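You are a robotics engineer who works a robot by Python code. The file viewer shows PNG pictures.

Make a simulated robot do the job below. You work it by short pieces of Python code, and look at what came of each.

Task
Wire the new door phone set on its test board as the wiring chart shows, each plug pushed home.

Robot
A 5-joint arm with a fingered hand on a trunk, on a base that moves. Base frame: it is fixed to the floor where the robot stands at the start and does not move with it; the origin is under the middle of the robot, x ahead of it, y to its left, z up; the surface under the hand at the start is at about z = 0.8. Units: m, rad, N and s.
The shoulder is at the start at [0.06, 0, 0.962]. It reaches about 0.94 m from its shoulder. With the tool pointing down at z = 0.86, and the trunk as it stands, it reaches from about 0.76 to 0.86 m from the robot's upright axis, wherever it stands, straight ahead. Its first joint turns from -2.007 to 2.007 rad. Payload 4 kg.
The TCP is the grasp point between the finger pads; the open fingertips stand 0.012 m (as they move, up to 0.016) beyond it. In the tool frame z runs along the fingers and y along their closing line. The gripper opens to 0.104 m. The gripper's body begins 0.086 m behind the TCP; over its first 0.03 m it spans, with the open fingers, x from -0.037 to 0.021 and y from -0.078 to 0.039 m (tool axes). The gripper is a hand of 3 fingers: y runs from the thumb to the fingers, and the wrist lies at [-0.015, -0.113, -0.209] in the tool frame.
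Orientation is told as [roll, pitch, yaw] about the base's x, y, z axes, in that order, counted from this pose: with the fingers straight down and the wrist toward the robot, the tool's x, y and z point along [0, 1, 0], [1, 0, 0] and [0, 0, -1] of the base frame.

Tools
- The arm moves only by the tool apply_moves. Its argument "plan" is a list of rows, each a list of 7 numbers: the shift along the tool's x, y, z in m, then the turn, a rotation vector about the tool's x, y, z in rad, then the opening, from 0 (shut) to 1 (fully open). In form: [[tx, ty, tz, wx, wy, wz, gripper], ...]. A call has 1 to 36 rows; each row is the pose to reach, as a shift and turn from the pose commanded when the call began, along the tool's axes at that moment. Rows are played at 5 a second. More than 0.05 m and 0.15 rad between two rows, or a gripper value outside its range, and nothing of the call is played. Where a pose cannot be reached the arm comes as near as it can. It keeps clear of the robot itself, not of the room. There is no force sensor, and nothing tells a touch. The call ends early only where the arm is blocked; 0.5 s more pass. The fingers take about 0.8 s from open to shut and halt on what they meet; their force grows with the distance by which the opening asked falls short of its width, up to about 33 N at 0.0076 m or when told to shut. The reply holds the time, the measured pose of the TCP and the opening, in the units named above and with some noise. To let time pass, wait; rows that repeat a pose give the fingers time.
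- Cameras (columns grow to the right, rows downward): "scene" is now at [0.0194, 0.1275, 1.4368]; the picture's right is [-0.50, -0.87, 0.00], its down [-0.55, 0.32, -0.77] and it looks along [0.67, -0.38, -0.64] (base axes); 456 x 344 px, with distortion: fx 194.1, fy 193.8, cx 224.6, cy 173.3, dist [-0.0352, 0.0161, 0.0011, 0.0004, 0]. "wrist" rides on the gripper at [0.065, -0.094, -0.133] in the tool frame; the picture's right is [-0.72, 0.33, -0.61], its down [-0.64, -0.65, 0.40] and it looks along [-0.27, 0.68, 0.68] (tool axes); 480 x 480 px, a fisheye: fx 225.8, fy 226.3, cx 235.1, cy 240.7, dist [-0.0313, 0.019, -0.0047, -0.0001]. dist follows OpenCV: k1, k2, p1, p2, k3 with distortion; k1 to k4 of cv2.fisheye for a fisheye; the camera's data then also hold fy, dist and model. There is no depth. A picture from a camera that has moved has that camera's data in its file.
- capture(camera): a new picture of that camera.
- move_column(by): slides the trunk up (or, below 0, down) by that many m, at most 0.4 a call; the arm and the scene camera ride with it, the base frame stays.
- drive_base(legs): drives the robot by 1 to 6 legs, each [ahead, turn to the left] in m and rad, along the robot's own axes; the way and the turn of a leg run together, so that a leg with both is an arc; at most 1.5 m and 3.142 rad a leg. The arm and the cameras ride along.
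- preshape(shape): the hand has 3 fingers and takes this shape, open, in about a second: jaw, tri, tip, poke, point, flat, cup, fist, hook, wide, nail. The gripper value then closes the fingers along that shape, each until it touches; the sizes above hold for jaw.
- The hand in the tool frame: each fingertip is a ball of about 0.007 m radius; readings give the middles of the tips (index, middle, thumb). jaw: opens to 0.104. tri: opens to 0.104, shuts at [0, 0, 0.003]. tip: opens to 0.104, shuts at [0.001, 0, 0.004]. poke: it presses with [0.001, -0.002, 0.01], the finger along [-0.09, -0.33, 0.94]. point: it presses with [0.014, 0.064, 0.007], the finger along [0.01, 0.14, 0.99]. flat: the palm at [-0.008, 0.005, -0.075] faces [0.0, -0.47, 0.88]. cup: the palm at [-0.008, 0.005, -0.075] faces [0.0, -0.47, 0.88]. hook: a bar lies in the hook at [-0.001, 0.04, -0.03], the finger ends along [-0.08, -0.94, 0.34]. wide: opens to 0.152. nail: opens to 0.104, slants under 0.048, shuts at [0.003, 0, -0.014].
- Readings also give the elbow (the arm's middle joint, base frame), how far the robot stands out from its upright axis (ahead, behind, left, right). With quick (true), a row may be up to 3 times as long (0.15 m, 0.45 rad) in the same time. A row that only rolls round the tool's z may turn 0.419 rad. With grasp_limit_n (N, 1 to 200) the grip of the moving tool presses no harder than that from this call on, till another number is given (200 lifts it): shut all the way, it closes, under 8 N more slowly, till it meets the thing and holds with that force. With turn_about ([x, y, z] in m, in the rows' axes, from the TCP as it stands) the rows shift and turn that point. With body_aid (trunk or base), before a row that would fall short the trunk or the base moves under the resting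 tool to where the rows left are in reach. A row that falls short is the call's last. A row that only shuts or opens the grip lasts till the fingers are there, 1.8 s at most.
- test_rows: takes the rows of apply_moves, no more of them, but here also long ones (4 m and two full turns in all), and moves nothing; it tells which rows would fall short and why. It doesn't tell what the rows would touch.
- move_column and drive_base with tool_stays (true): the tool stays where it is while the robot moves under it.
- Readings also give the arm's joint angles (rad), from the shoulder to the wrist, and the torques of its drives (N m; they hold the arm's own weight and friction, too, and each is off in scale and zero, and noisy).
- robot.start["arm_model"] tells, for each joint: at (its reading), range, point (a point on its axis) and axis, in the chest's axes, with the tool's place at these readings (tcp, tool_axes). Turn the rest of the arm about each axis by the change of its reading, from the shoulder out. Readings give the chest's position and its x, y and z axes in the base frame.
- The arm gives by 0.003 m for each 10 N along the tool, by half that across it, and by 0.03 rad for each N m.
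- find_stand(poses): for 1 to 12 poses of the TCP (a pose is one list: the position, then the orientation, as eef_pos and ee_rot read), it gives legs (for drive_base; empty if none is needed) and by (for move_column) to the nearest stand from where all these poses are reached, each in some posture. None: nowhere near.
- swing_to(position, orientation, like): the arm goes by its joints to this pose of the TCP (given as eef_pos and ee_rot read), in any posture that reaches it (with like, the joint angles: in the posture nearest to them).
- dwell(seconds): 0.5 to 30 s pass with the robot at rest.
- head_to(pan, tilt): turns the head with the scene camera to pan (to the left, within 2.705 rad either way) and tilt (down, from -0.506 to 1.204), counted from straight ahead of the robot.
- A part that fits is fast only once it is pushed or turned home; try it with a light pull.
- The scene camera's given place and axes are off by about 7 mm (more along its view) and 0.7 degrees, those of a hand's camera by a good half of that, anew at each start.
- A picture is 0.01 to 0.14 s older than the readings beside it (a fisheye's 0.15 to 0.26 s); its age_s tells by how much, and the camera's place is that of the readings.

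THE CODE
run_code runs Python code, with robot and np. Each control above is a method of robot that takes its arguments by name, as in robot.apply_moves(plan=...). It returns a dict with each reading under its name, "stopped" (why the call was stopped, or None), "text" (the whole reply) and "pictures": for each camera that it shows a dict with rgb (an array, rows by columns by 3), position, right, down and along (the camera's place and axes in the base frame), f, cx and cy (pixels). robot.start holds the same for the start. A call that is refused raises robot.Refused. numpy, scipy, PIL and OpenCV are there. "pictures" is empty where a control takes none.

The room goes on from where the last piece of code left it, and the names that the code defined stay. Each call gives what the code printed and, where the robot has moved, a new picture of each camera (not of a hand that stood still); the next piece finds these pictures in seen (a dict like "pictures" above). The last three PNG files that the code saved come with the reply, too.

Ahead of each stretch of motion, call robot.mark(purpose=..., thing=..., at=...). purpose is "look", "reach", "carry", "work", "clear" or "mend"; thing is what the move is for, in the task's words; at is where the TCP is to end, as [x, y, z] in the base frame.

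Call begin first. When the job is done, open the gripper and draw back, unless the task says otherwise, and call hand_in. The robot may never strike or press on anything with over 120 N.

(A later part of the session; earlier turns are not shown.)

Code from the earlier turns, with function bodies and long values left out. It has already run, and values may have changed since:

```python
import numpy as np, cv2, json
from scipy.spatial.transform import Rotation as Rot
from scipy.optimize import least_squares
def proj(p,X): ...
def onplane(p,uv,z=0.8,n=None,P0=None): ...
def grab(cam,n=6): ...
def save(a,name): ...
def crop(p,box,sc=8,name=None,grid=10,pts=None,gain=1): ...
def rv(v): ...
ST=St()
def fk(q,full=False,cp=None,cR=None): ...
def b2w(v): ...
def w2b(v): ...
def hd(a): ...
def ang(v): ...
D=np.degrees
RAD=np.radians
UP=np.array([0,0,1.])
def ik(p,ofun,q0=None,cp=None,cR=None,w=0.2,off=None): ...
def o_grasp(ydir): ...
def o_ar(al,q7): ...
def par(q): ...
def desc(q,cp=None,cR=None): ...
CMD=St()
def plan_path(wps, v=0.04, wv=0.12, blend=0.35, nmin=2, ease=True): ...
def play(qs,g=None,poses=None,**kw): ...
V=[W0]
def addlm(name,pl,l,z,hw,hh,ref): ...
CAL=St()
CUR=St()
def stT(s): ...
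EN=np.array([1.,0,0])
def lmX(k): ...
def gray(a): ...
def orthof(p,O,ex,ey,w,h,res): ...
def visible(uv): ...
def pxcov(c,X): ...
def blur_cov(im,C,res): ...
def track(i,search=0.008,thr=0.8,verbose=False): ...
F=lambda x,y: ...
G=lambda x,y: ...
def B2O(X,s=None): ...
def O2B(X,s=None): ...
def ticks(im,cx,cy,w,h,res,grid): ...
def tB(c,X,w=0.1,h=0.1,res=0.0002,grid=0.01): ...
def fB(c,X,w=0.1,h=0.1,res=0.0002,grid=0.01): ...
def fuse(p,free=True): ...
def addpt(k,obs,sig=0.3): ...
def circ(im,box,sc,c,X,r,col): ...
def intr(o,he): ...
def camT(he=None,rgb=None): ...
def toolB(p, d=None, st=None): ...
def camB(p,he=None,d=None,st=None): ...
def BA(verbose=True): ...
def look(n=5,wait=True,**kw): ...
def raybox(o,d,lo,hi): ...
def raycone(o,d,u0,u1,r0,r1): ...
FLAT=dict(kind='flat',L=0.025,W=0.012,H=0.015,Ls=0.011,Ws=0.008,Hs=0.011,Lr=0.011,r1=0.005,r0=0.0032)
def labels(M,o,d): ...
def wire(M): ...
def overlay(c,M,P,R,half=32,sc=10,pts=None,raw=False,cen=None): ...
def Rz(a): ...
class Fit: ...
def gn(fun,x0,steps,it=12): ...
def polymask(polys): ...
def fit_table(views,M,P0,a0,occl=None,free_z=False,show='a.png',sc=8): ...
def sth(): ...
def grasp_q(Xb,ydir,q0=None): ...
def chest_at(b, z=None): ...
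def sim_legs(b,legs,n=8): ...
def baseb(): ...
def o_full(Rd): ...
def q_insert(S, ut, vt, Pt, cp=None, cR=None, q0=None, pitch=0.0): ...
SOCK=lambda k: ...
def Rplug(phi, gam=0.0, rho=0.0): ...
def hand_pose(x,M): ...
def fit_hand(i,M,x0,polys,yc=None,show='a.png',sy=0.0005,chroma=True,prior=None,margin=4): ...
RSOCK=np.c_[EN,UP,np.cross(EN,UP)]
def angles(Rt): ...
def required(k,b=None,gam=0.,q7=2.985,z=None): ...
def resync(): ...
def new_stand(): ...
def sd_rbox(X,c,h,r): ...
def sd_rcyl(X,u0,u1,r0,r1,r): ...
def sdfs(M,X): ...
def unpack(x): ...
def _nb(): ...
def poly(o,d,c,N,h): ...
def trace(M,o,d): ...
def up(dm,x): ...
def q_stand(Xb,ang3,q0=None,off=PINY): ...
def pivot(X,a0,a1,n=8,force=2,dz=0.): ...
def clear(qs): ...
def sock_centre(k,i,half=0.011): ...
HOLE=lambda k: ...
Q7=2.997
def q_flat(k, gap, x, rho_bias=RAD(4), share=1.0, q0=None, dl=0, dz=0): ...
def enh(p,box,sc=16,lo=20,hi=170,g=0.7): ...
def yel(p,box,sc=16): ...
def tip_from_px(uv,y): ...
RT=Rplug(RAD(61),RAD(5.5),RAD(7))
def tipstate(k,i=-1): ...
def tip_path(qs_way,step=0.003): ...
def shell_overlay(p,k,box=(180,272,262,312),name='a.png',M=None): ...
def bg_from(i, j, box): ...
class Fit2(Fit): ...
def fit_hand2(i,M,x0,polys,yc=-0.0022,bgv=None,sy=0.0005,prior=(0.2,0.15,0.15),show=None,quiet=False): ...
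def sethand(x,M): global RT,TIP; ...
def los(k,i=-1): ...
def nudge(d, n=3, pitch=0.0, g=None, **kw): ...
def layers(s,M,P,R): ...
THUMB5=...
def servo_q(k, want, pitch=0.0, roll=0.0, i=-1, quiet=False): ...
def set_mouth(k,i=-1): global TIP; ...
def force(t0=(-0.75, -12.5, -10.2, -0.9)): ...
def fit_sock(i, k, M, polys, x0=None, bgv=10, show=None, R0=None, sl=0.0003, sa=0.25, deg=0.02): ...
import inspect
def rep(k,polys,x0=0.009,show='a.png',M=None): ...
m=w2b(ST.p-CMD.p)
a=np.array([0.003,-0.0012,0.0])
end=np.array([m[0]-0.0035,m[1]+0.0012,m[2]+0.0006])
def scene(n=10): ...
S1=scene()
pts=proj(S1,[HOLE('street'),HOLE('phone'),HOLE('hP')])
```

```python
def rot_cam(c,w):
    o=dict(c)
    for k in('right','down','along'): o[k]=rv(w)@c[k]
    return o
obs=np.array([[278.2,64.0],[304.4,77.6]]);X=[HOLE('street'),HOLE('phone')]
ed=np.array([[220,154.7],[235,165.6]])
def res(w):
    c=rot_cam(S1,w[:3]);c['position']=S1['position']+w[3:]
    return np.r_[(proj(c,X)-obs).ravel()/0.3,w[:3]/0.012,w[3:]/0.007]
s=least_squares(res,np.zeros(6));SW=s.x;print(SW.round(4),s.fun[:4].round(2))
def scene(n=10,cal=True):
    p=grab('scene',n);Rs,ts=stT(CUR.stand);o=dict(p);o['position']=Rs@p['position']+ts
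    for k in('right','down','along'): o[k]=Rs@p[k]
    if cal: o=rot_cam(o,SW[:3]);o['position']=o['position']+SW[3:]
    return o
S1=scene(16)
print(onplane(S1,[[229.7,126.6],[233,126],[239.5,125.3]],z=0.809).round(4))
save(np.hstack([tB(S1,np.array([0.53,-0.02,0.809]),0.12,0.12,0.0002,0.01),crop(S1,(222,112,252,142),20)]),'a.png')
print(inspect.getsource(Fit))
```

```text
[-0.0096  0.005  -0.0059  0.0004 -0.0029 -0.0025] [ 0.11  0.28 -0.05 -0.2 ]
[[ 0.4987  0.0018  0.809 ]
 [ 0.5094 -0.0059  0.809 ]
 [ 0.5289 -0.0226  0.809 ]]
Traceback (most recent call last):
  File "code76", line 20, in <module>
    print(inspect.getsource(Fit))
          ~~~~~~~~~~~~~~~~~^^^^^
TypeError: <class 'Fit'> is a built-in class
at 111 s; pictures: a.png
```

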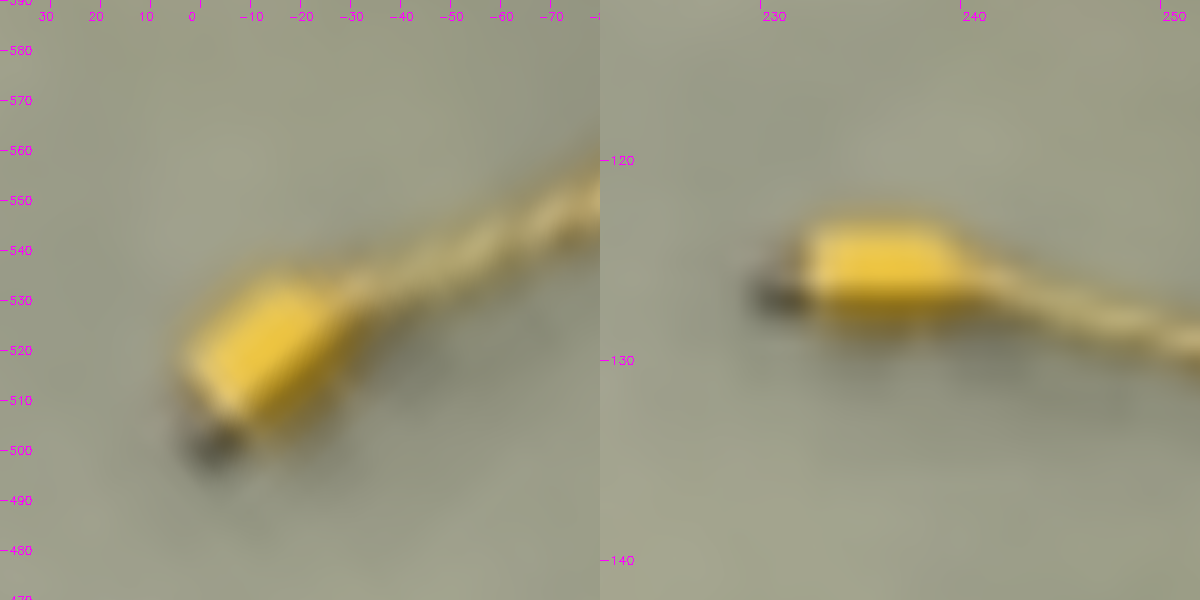

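```python
Y2c=np.array([0.519,-0.013,0.810]);Y2a=RAD(137)
qg,e=grasp_q(Y2c+UP*0.035,Y2a-np.pi/2,[-0.98,0.57,1.71,0.21,0.1]);print(e,desc(qg))
q0=ik(CMD.p,o_full(CMD.R),CMD.q)[0];P,R=fk(q0);p0=par(q0)
w1=p0.copy();w1[:3]+=-R[:,2]*0.05+UP*0.012
w2=np.r_[B2O([0.72,-0.22,0.91]),p0[3]+0.1,2.3]
w3=par(qg);w3[:3]+=UP*0.045+b2w([0.02,-0.02,0]);w3[4]+=0.2
qs=plan_path([w1,w2,w3,par(qg)],v=0.035,wv=0.14);print(len(qs));clear(qs)
for q in qs[::3]: print(desc(q))
```

```text
3.014629787007667e-08 q [-0.97  0.5   1.72  0.26  0.16] tcp [ 0.521 -0.012  0.848] tilt 5.6 ytilt -0.0 ydir 46.5 wrist [ 0.468 -0.119  1.055] elbow [ 0.289 -0.364  1.242] cam [ 0.418 -0.045  0.987]
26
over bench mm [15. 27. 38. 48. 58. 67. 74. 79. 83. 86. 89. 91. 91. 90. 89. 88. 87. 86.
 84. 83. 81. 78. 74. 63. 44. 36.] to face mm [ 26.  56.  80. 100. 119. 137. 152. 166. 175. 182. 188. 192. 197. 203.
 210. 218. 227. 238. 249. 256. 264. 274. 286. 299. 310. 316.]
q [-0.45  0.71  1.61 -0.04  3.  ] tcp [ 0.852 -0.236  0.856] tilt 56.4 ytilt -82.5 ydir -94.7 wrist [ 0.663 -0.308  0.982] elbow [ 0.402 -0.423  1.196] cam [ 0.768 -0.344  0.966]
q [-0.47  0.49  1.86 -0.03  2.69] tcp [ 0.778 -0.239  0.886] tilt 64.0 ytilt -69.5 ydir -74.3 wrist [ 0.6   -0.324  1.019] elbow [ 0.349 -0.441  1.244] cam [ 0.711 -0.337  1.014]
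q [-0.51  0.38  1.95  0.05  2.31] tcp [ 0.726 -0.217  0.903] tilt 60.2 ytilt -53.8 ydir -59.5 wrist [ 0.566 -0.318  1.048] elbow [ 0.315 -0.449  1.265] cam [ 0.676 -0.296  1.051]
q [-0.57  0.34  1.97  0.1   1.94] tcp [ 0.687 -0.185  0.906] tilt 54.7 ytilt -39.6 ydir -44.6 wrist [ 0.548 -0.3    1.062] elbow [ 0.3   -0.448  1.271] cam [ 0.644 -0.243  1.066]
q [-0.64  0.33  1.95  0.15  1.57] tcp [ 0.652 -0.15   0.904] tilt 47.6 ytilt -27.0 ydir -29.0 wrist [ 0.535 -0.274  1.071] elbow [ 0.293 -0.441  1.272] cam [ 0.607 -0.187  1.069]
q [-0.71  0.34  1.9   0.2   1.21] tcp [ 0.619 -0.115  0.901] tilt 38.9 ytilt -16.3 ydir -12.4 wrist [ 0.524 -0.241  1.08 ] elbow [ 0.29  -0.43   1.271] cam [ 0.564 -0.137  1.066]
q [-0.79  0.37  1.83  0.26  0.86] tcp [ 0.587 -0.081  0.897] tilt 28.8 ytilt -8.1 ydir 5.8 wrist [ 0.511 -0.203  1.088] elbow [ 0.287 -0.415  1.267] cam [ 0.515 -0.095  1.057]
q [-0.88  0.41  1.76  0.31  0.51] tcp [ 0.554 -0.047  0.891] tilt 17.6 ytilt -2.8 ydir 25.3 wrist [ 0.494 -0.162  1.091] elbow [ 0.286 -0.397  1.26 ] cam [ 0.467 -0.065  1.042]
q [-0.96  0.49  1.73  0.28  0.2 ] tcp [ 0.524 -0.016  0.857] tilt 7.0 ytilt -0.2 ydir 44.1 wrist [ 0.472 -0.124  1.064] elbow [ 0.288 -0.37   1.246] cam [ 0.424 -0.047  0.998]
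at 111 s; pictures: none, as the robot has not moved
```

```python
robot.mark(purpose='clear',thing='yellow plug in hub PHONE',at=list(w1[:3]))
nudge([[0.0022,-0.0005,0],[0.0022,-0.0005,0],[0.0022,-0.0005,0]],g=[0.1,0.19,0.19])
robot.mark(purpose='reach',thing='second yellow plug',at=list(fk(qg)[0]))
qs=plan_path([w1,w2,w3,par(qg)],v=0.035,wv=0.14)
n=len(qs);play(qs,np.interp(np.arange(n),[0,5,n-6,n],[0.19,0.19,0.33,0.33]))
p=look(verbose=1)
c=camB(p);save(np.hstack([tB(c,Y2c,0.1,0.1,0.00016),crop(c,(190,250,315,375),5)]),'a.png')
```

```text
t 112.8 tcp(b) [ 0.8674 -0.2273  0.8514]  meas-cmd mm [-1.5  1.1  0.2] mrad [-2.  2.  1.] w 0.0198 chest z 0.9633
t 118.7 tcp(b) [ 0.5201 -0.0145  0.8494]  meas-cmd mm [-0.  -2.2  0.8] mrad [-2.  0. -1.] w 0.0319 chest z 0.9633
he [-2.2 -1.3  3.5 -0.4  3.  -0.2  1.9  1.1  1.3 -1.2] +- [0.4 0.4 0.8 1.1 1.1 1.3] planes [0.8878 0.9461] [1.  1.2] sock z 0.8500 stand 1 [0.4 0.8 8.8]
 v 38 0 rms 0.00 d [0. 0. 0. 0. 0. 0.]
at 119 s; pictures: scene, wrist, a.png
```

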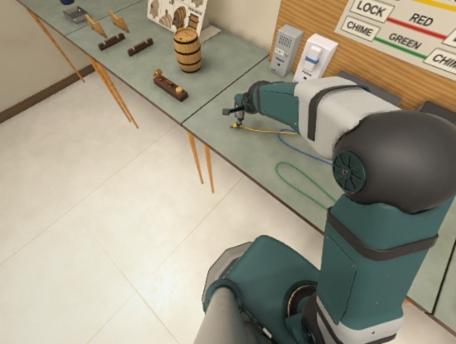

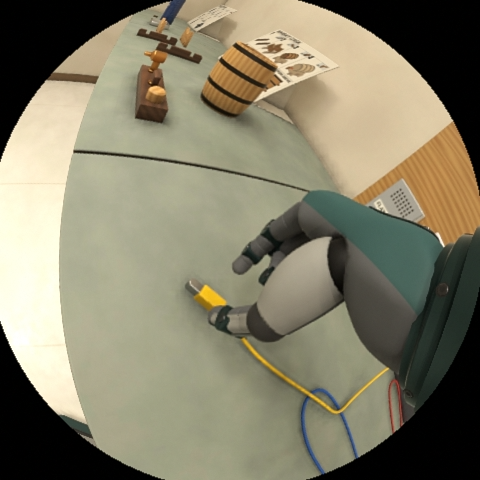

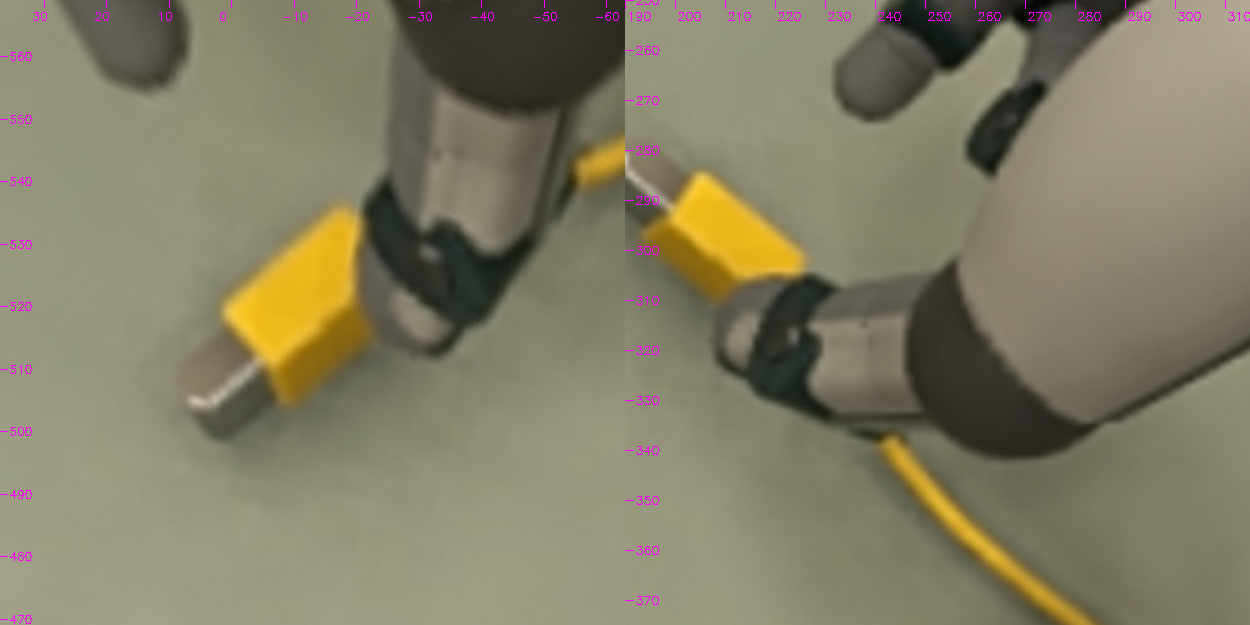

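```python
TH33=[(205,318),(208,310),(214,304),(226,302),(245,303),(256,298),(262,285),(320,280),(320,350),(245,345),(225,338),(210,330)]
P0=np.array([0.5135,-0.003,0.8091])
Pf,af=fit_table([38],FLAT,P0,RAD(137),occl={38:polymask([TH33])},free_z=False,sc=12)
print(V[38]['tips'])
```

```text
plug front [ 0.5113 -0.0033  0.8091] dir 130.8 rms 0.45
[[-0.0001  0.0251  0.004 ]
 [-0.009  -0.004  -0.0465]
 [-0.0001 -0.0255  0.0026]]
at 119 s; pictures: a.png
```

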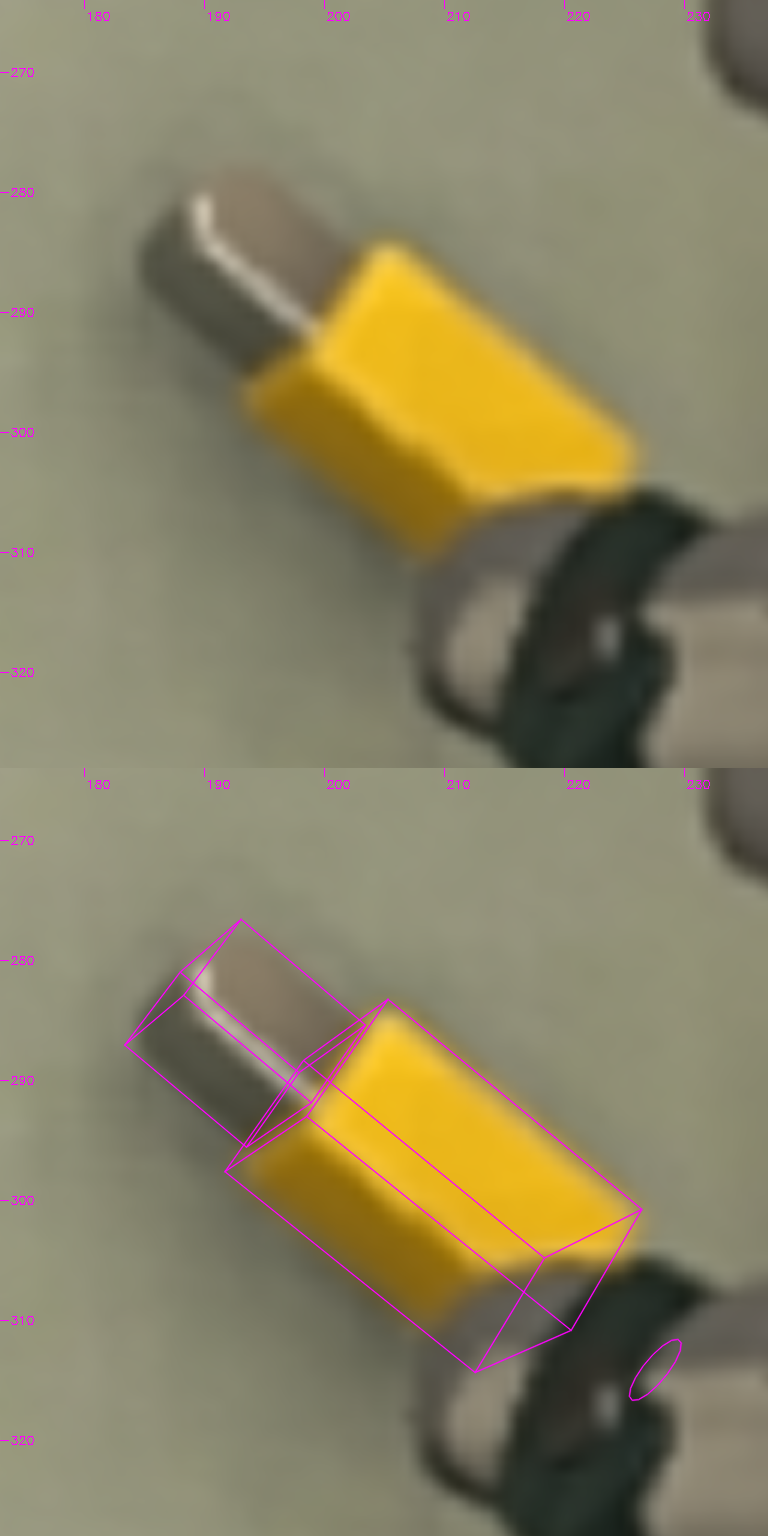

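```python
V0=np.array([0,-0.026,-0.0014]);V0/=np.linalg.norm(V0);PINL=np.array([0,-0.0002,0.0033])
def Rloose(phi):
    u=np.array([np.cos(phi),0,np.sin(phi)]);u=u-(u@V0)*V0;u/=np.linalg.norm(u);return np.c_[u,V0,np.cross(u,V0)]
def q_loose(Xb,phi,q0):
    w=Rloose(phi)[:,2];q,e=ik(B2O(Xb),lambda R,q:(R@w)[:2],q0,off=PINL)
    if e>3e-4 or (fk(q)[1]@w)[2]<0: print('BAD ik',e,q)
    return q
def dir_of(q,phi): return ang(fk(q)[1]@Rloose(phi)[:,0])+sth()
def phi_for(Xb,a,q0):
    s=least_squares(lambda f:[(dir_of(q_loose(Xb,f[0],q0),f[0])-a+np.pi)%(2*np.pi)-np.pi],[0.2],diff_step=1e-3);return s.x[0]
def sock_misfit(k,Rt,pitch=0.,cp=None,cR=None,q7=Q7,gap=0.0):
    tip=PINL+Rt[:,0]*0.027;Rs=stT(CUR.stand)[0]
    q,e=ik(B2O(HOLE(k)-EN*gap),lambda R,q:[q[4]-q7,(R@Rt[:,0])[2]-np.sin(pitch)],[-0.5,1.0,1.0,0.2,q7*0.99],cp,cR,off=tip)
    return D(Rot.from_matrix(Rs@fk(q,cp=cp,cR=cR)[1]@Rt@RSOCK.T).as_rotvec()).round(1),q.round(2),round(e,4)
for ph in (50,52,54):
    for pt in (0,4): print(ph,pt,sock_misfit('phone',Rloose(RAD(ph)),RAD(pt)))
print('hP',sock_misfit('hP',RT,RAD(6)),D(angles(RT)))
X=Pf-0.015*np.array([np.cos(af),np.sin(af),0]);X[2]=0.8015+0.0085
f0=phi_for(X,af,ST.q);print(X,D(f0))
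qa=q_loose(X,f0,ST.q);print(desc(qa));qb=q_loose(X,RAD(52),[-0.94,0.57,2.07,-0.53,1.1]);print(desc(qb),D(dir_of(qb,RAD(52))));clear([qa,qb])
```

```text
50 0 (array([-7.7,  0.1, -0.8]), array([-0.61,  0.93,  1.17,  0.25,  3.  ]), np.float64(0.0))
50 4 (array([-5. , -4. , -1.1]), array([-0.61,  0.92,  1.24,  0.1 ,  3.  ]), np.float64(0.0))
52 0 (array([-7.5, -0.1,  1.1]), array([-0.61,  0.93,  1.18,  0.24,  3.  ]), np.float64(0.0))
52 4 (array([-4.9, -4. ,  0.8]), array([-0.61,  0.92,  1.25,  0.1 ,  3.  ]), np.float64(0.0))
54 0 (array([-7.4, -0.2,  3. ]), array([-0.61,  0.92,  1.19,  0.23,  3.  ]), np.float64(0.0))
54 4 (array([-4.9, -4.1,  2.8]), array([-0.61,  0.92,  1.25,  0.09,  3.  ]), np.float64(0.0))
hP (array([-2.5, -6. ,  0.9]), array([-0.45,  0.76,  1.62, -0.19,  3.  ]), np.float64(0.0)) [61.20375658  1.85508556  2.82513849]
[ 0.52112615 -0.0146176   0.81      ] 11.157412048452631
q [-0.96  0.54  1.82  0.06  0.3 ] tcp [ 0.523 -0.014  0.813] tilt 11.2 ytilt 3.0 ydir 39.7 wrist [ 0.463 -0.136  1.009] elbow [ 0.297 -0.357  1.235] cam [ 0.42  -0.05   0.951]
q [-0.94  0.58  2.1  -0.62  1.1 ] tcp [ 0.523 -0.016  0.812] tilt 52.0 ytilt 1.9 ydir 6.3 wrist [ 0.425 -0.202  0.925] elbow [ 0.308 -0.352  1.226] cam [ 0.432 -0.092  0.942] 99.23838971017722
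over bench mm [1. 4.] to face mm [312. 319.]
at 119 s; pictures: none, as the robot has not moved
```

```python
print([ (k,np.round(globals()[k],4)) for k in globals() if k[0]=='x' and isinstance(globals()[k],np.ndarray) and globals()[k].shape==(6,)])
print(D(angles(Rloose(RAD(52)))))
for nm,Rt in (('4N',Rplug(RAD(51),RAD(1.9),RAD(2.8))),('loose',Rloose(RAD(51)))):
    for q7,pts in ((Q7,(0,4,6,8)),(-Q7,(0,-4,-8))):
        for pt in pts:
            r=sock_misfit('phone',Rt,RAD(pt),q7=q7);print(nm,q7,pt,r,end=' ');clear([ik(B2O(HOLE('phone')),lambda R,q:[q[4]-q7,(R@Rt[:,0])[2]-np.sin(RAD(pt))],r[1],off=PINL+Rt[:,0]*0.027)[0]])
for i in (12,13,14,20,22,24,26): print(i,V[i]['tips'][[0,2]].ravel(),V[i]['width'])
```

```text
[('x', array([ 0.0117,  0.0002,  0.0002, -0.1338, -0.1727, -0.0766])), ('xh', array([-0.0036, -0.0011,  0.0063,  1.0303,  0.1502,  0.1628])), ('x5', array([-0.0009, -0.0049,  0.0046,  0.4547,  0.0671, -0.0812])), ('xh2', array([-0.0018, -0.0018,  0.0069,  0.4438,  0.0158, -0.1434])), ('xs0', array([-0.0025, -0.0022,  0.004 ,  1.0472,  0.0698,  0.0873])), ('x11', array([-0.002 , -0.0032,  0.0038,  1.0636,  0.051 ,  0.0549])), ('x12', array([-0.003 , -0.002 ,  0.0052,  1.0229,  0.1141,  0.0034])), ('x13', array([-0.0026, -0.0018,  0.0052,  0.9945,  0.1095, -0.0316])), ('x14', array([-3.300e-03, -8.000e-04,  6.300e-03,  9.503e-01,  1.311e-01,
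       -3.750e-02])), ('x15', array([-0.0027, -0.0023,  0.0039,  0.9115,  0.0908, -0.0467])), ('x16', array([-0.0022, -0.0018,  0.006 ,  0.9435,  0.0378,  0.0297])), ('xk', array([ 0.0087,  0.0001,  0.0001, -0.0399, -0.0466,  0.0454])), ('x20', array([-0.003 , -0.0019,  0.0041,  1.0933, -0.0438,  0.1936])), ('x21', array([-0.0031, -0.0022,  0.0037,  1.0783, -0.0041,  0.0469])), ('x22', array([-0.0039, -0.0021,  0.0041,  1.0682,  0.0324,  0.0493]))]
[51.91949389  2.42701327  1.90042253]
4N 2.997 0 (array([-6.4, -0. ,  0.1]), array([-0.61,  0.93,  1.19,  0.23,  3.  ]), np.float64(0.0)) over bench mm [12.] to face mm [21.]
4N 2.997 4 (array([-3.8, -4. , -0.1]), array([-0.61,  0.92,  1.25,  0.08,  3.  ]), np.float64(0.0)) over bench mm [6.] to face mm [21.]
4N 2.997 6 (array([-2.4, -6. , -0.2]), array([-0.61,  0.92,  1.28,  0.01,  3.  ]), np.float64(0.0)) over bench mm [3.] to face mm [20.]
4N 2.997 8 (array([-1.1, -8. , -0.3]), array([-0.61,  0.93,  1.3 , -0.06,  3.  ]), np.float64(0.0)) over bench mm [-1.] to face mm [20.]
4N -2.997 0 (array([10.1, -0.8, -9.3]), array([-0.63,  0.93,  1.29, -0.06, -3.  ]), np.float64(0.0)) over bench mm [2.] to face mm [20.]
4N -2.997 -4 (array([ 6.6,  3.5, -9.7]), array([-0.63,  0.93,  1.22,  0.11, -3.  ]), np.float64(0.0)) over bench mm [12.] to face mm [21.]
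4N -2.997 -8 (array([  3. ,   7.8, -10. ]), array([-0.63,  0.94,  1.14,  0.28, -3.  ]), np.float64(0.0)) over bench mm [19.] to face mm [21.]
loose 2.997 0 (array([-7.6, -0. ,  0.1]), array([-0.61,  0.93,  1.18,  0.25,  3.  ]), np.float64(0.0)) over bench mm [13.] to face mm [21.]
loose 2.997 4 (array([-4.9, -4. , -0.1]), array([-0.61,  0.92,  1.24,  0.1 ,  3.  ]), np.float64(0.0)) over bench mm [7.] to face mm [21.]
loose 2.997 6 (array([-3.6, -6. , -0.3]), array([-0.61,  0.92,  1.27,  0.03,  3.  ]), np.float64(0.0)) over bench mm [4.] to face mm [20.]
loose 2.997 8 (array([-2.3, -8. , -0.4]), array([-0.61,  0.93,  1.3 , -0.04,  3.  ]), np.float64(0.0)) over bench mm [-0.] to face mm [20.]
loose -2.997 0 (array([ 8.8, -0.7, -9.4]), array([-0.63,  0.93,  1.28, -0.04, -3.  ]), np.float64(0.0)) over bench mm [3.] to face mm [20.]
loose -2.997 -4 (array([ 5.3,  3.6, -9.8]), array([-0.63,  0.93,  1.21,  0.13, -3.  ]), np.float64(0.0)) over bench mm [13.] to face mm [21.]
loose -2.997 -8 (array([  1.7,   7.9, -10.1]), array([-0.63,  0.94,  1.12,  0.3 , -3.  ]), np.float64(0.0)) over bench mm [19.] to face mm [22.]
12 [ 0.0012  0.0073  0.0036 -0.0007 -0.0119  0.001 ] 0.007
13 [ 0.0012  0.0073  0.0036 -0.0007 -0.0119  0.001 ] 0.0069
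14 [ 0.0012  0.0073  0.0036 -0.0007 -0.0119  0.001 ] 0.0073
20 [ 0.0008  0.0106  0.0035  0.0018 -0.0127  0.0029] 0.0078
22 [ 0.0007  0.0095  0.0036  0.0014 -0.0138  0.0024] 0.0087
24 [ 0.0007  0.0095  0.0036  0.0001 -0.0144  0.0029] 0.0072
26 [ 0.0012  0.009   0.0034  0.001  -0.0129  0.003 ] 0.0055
at 119 s; pictures: none, as the robot has not moved
```

```python
X=Pf-0.0155*np.array([np.cos(af),np.sin(af),0]);X[2]=0.8015+0.0088
f0=phi_for(X,af,ST.q);qa=q_loose(X,f0,ST.q)
robot.mark(purpose='reach',thing='second yellow plug',at=list(fk(qa)[0]))
wa=par(qa);wb=wa.copy();wb[2]+=0.02
qs=plan_path([wb,wa],v=0.012,wv=0.06);n=len(qs);print(n)
gs=list(np.interp(np.arange(n),[0,2,n],[0.30,0.27,0.27]))
qs+= [qa,qa];gs+=[0.19,0.122]
play(qs,gs)
p=look(verbose=0,ba=False);print(p['tips'],p['width'])
crop(p,(180,250,290,340),10,'a.png')
```

```text
6
t 121.7 tcp(b) [ 0.5217 -0.015   0.8134]  meas-cmd mm [-1.4 -0.3 -0.1] mrad [ 2.  1. -1.] w 0.0158 chest z 0.9633
[[ 0.0013  0.0115  0.0022]
 [-0.0093 -0.0038 -0.0585]
 [-0.0001 -0.0107  0.0006]] 0.0161
at 123 s; pictures: scene, wrist, a.png
```

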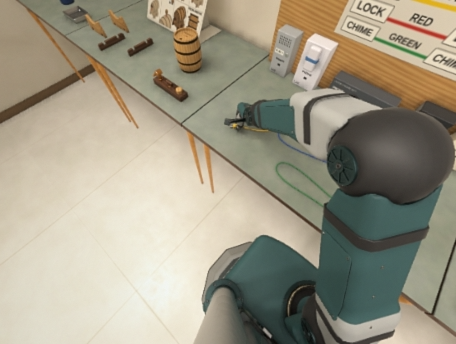

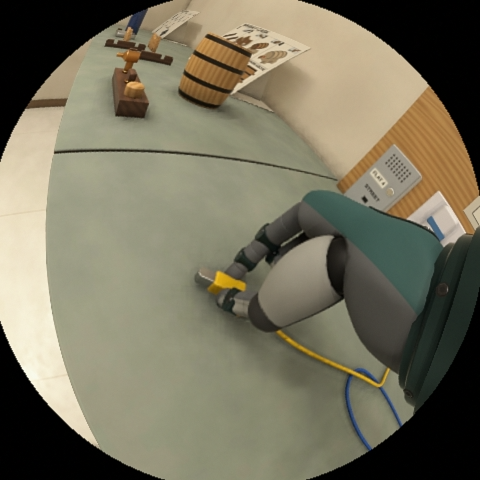

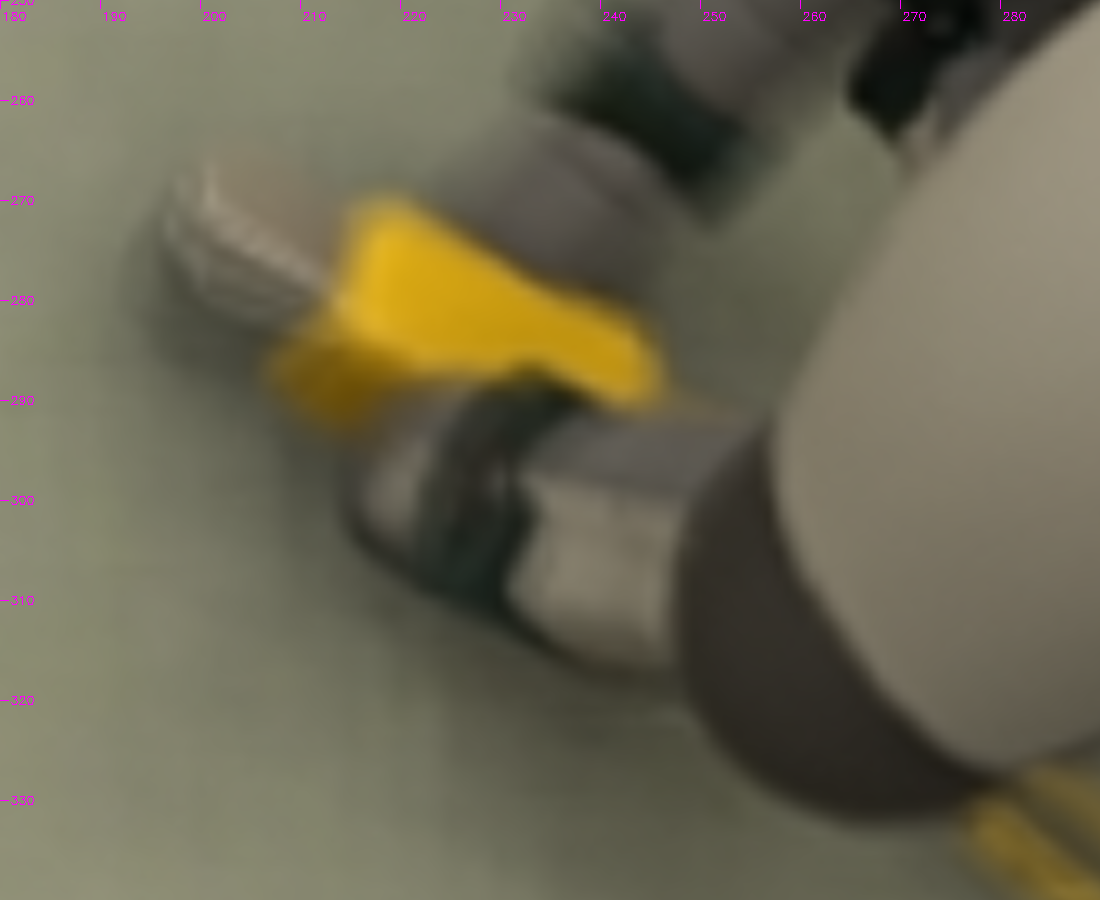

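```python
V.pop()
p=look(verbose=0,ba=False);print(p['tips'],p['width'],ST.r['joint torques'],w2b(ST.p-CMD.p))
fr=[robot.capture(camera='wrist') for i in range(3)]
for r in fr: print(r['t'],r.get('fingertips'),r.get('width'))
crop(p,(180,250,290,340),10,'a.png')
```

```text
[[ 0.001   0.0116  0.003 ]
 [-0.0086 -0.0031 -0.0591]
 [ 0.0014 -0.0107  0.0025]] 0.0146 [-0.38, -10.76, 0.12, -9.93, 0.07, -0.83, 0.13] [-1.41385718e-03 -3.26267186e-04 -4.40959205e-05]
Traceback (most recent call last):
  File "code83", line 5, in <module>
    for r in fr: print(r['t'],r.get('fingertips'),r.get('width'))
                       ~^^^^^
KeyError: 't'
at 124 s; pictures: scene, wrist
```

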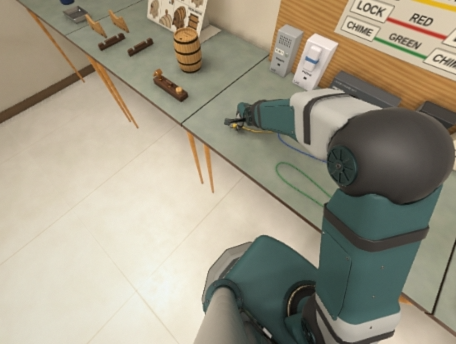

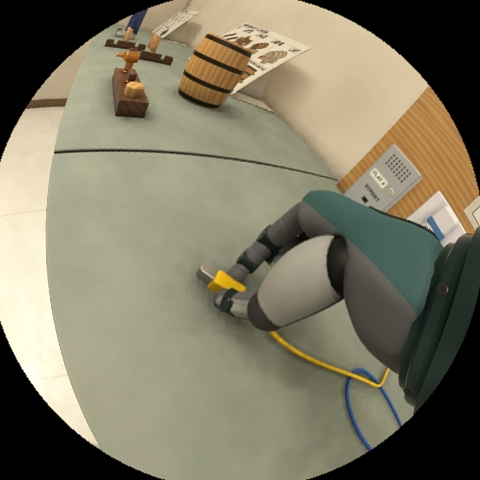

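```python
a=crop(V[-1],(180,250,290,340),6)
ims=[crop(dict(rgb=r['pictures']['wrist']['rgb']),(180,250,290,340),6) for r in fr]
save(np.vstack([np.hstack([a,ims[0]]),np.hstack(ims[1:])]),'a.png');print(fr[0].keys())
print(ST.r['text'])
```

```text
dict_keys(['stopped', 'text', 'taken', 'pictures'])
t: 123.7
eef_pos: [0.477, 0.2119, 0.8135]
ee_rot: [0.196, -0.054, 1.138]
width: 0.0146
shape: tip
fingertips: [[0.001, 0.0116, 0.003], [-0.0086, -0.0031, -0.0591], [0.0014, -0.0107, 0.0025]]
joint angles: [-0.963, 0.532, 0.0, 1.827, 0.0, 0.058, 0.297]
joint torques: [-0.38, -10.76, 0.12, -9.93, 0.07, -0.83, 0.13]
elbow: [0.4216, -0.196, 1.2355]
trunk travel left (down, up): [-0.475, 0.515]
robot x, y, heading: [0.3283, -0.4205, 0.415]
stands out: [0.444, 0.286, 0.549, 0.326]
chest position: [0.3274, -0.4211, 0.9633]
chest axes: [[0.9156, 0.4022, 0.0], [-0.4022, 0.9156, -0.0002], [-0.0001, 0.0002, 1.0]]
head pan, tilt: [0.752, 1.101]
at 124 s; pictures: a.png
```

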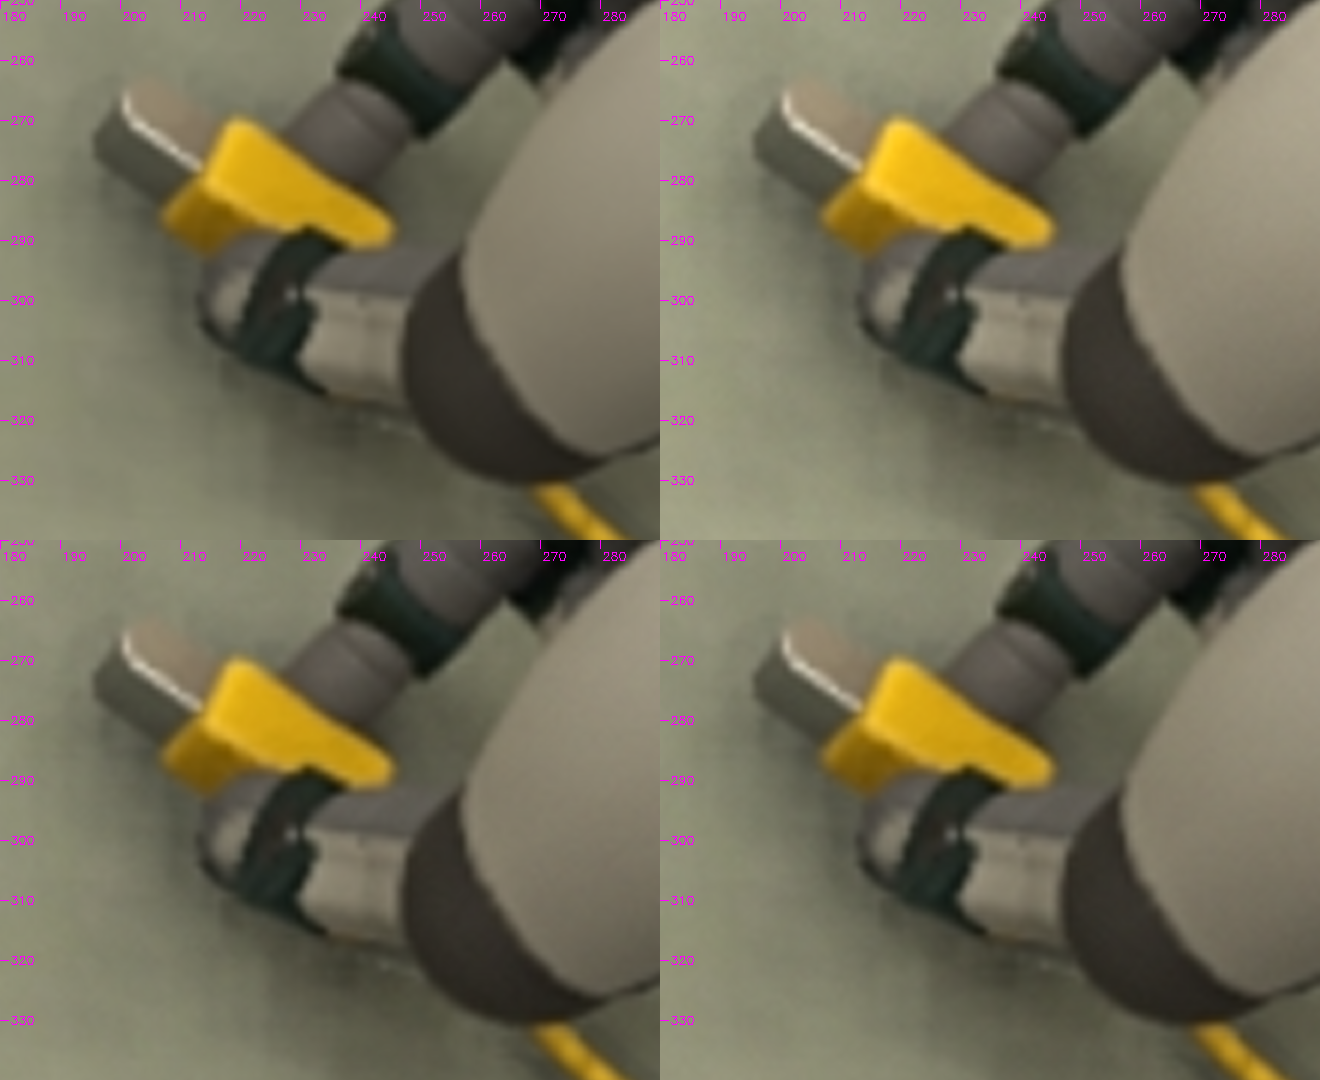

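```python
THP=[(211,300),(213,293),(221,288),(232,285),(240,290),(256,290),(262,275),(300,270),(300,340),(245,325),(222,314)]
IDP=[(225,274),(232,263),(240,250),(275,250),(252,276),(243,284),(236,282)]
xg=fit_hand2(len(V)-1,FLAT,np.array([0,0,0.003,RAD(11),0,0]),[THP],yc=0.0004)
tp,tR=toolB(V[-1]);_,Pt,Rt=hand_pose(xg,FLAT);print('plug front',tp+tR@Pt,'axes',(tR@Rt).round(3),'balls',tp+V[-1]['tips'][[0,2]]@tR.T)
save(overlay(camT(rgb=V[-1]['rgb']),*hand_pose(xg,FLAT),raw=True),'b.png')
robot.mark(purpose='work',thing='second yellow plug: turn it in the pinch',at=list(fk(qb)[0]))
qs=[];q=qa;w=np.ones(9);w[0]=0.5;w[-1]=0.5
for s in np.cumsum(w)/w.sum():
    q=q_loose(X-UP*0.0015*s,f0+(RAD(52.5)-f0)*s,q);qs.append(q)
play(qs,[0]*9,grasp_limit_n=1.5)
p=look(verbose=0,ba=False);print(p['tips'],p['width'],ST.r['joint torques'])
crop(p,(180,250,290,340),10,'a.png')
```

```text
v 39 grip mm [-0.4  0.2  5. ] phi 12.4 gam -4.1 rho 1.2 rms 0.71 tip px [199.68 268.96]
plug front [ 0.51162715 -0.00274575  0.80821438] axes [[-0.589 -0.807 -0.038]
 [ 0.808 -0.589 -0.009]
 [-0.015 -0.036  0.999]] balls [[ 0.52842031 -0.00688342  0.81129957]
 [ 0.51120147 -0.02105231  0.81062581]]
t 125.9 tcp(b) [ 0.5228 -0.0166  0.8109]  meas-cmd mm [-0.3  0.2  0.1] mrad [ 0.  1. -0.] w 0.0140 chest z 0.9633
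[[-0.0003  0.0137  0.0036]
 [-0.0072 -0.0041 -0.0517]
 [-0.0002 -0.0134  0.0031]] 0.014 [-1.02, -8.99, 0.23, -7.18, 0.09, -0.56, -0.08]
at 126 s; pictures: scene, wrist, b.png, a.png
```

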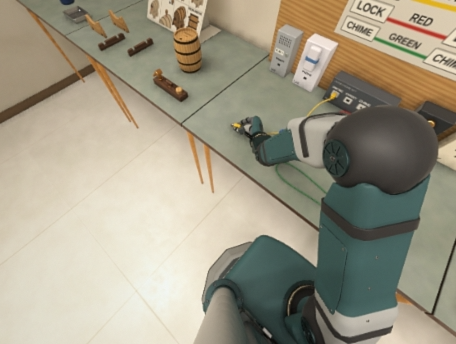

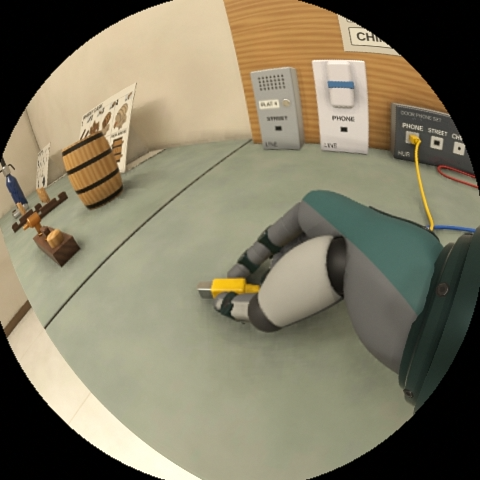

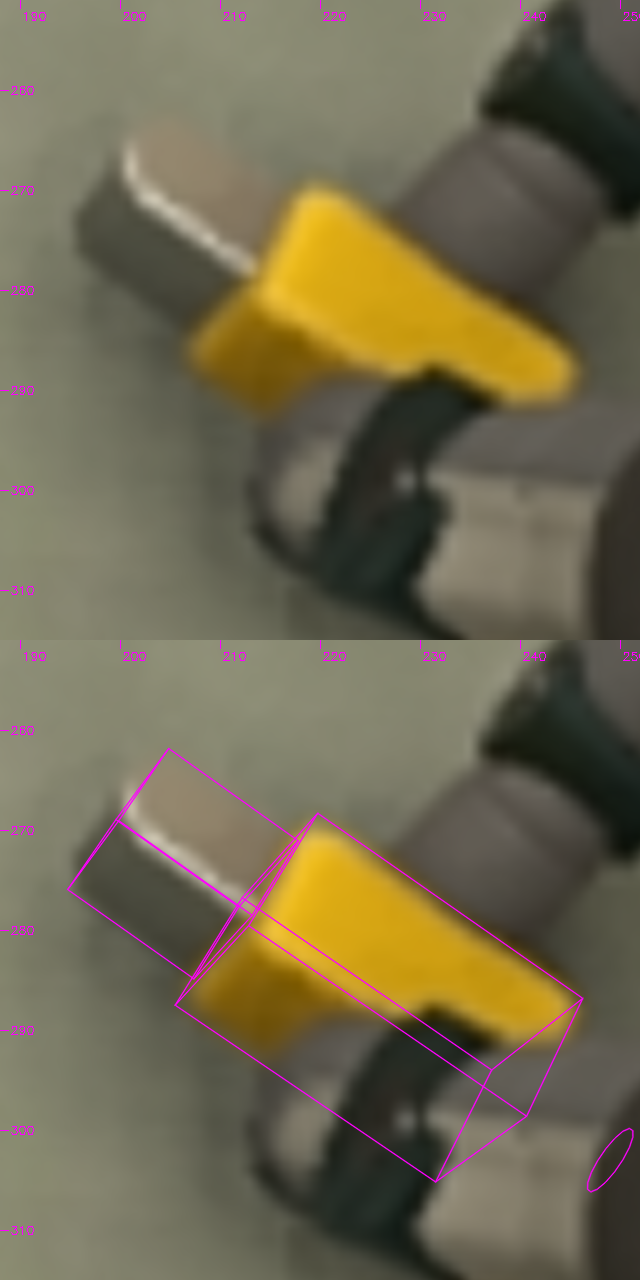

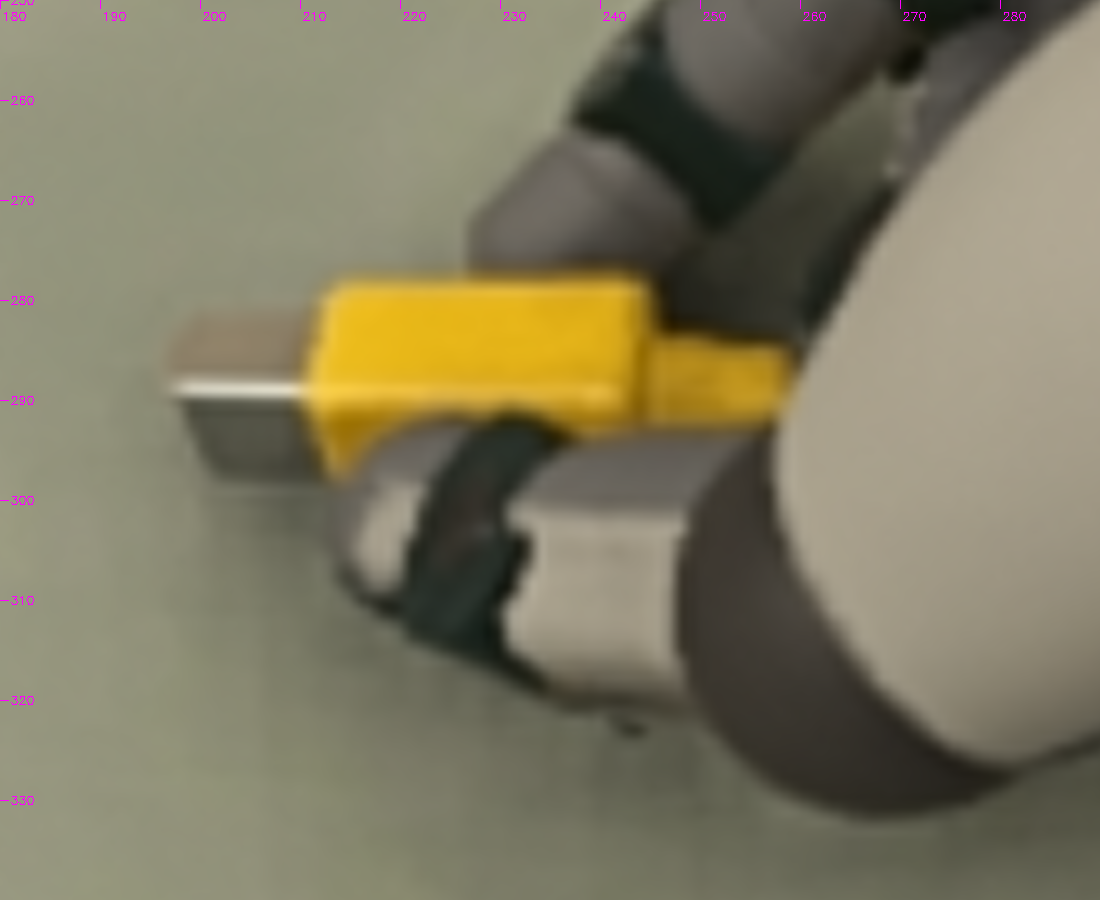

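```python
i=len(V)-1;track(i,0.008);BA(False);track(i,0.004);BA(1)
THP2=[(211,303),(214,296),(221,291),(232,289),(240,292),(256,292),(258,283),(266,268),(300,270),(300,340),(245,328),(222,318)]
xg=fit_hand2(i,FLAT,np.array([0,0,0.003,RAD(52),0.03,0.03]),[THP2],yc=0.0001)
tp,tR=toolB(V[-1]);_,Pt,Rt=hand_pose(xg,FLAT);print('plug front',tp+tR@Pt,'axes',(tR@Rt).round(3),'balls',tp+V[-1]['tips'][[0,2]]@tR.T)
print('balls in plug',((V[-1]['tips'][[0,2]]-Pt)@Rt*1e3).round(1))
save(overlay(camT(rgb=V[-1]['rgb']),*hand_pose(xg,FLAT),raw=True,half=40),'b.png')
Pf2,af2=fit_table([i],FLAT,np.r_[(tp+tR@Pt)[:2],0.8091],RAD(97),occl={i:polymask([THP2])},free_z=False,sc=12)
```

```text
he [-2.2 -1.1  3.3 -0.1  3.1  0.5  1.3  1.5  1.6 -0.9] +- [0.4 0.4 0.7 1.  1.  1.2] planes [0.8878 0.946 ] [0.9 1. ] sock z 0.8502 stand 1 [0.3 0.5 9.6]
 v 40 9 rms 0.07 d [ 0.  -0.7 -0.   1.6  1.4 -0.8]
v 40 grip mm [-2.5  0.1  2.4] phi 52.2 gam 12.2 rho 0.5 rms 0.66 tip px [199.72 289.73]
plug front [ 0.51624119 -0.00382418  0.80768233] axes [[-0.32  -0.947 -0.022]
 [ 0.947 -0.32  -0.009]
 [ 0.002 -0.024  1.   ]] balls [[ 0.5342492  -0.01424239  0.80905699]
 [ 0.50736094 -0.01762904  0.80858585]]
balls in plug [[-15.6 -13.8   1.1]
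 [-10.2  12.8   1.2]]
plug front [ 0.5151 -0.0049  0.8091] dir 109.0 rms 0.58
at 126 s; pictures: b.png, a.png
```

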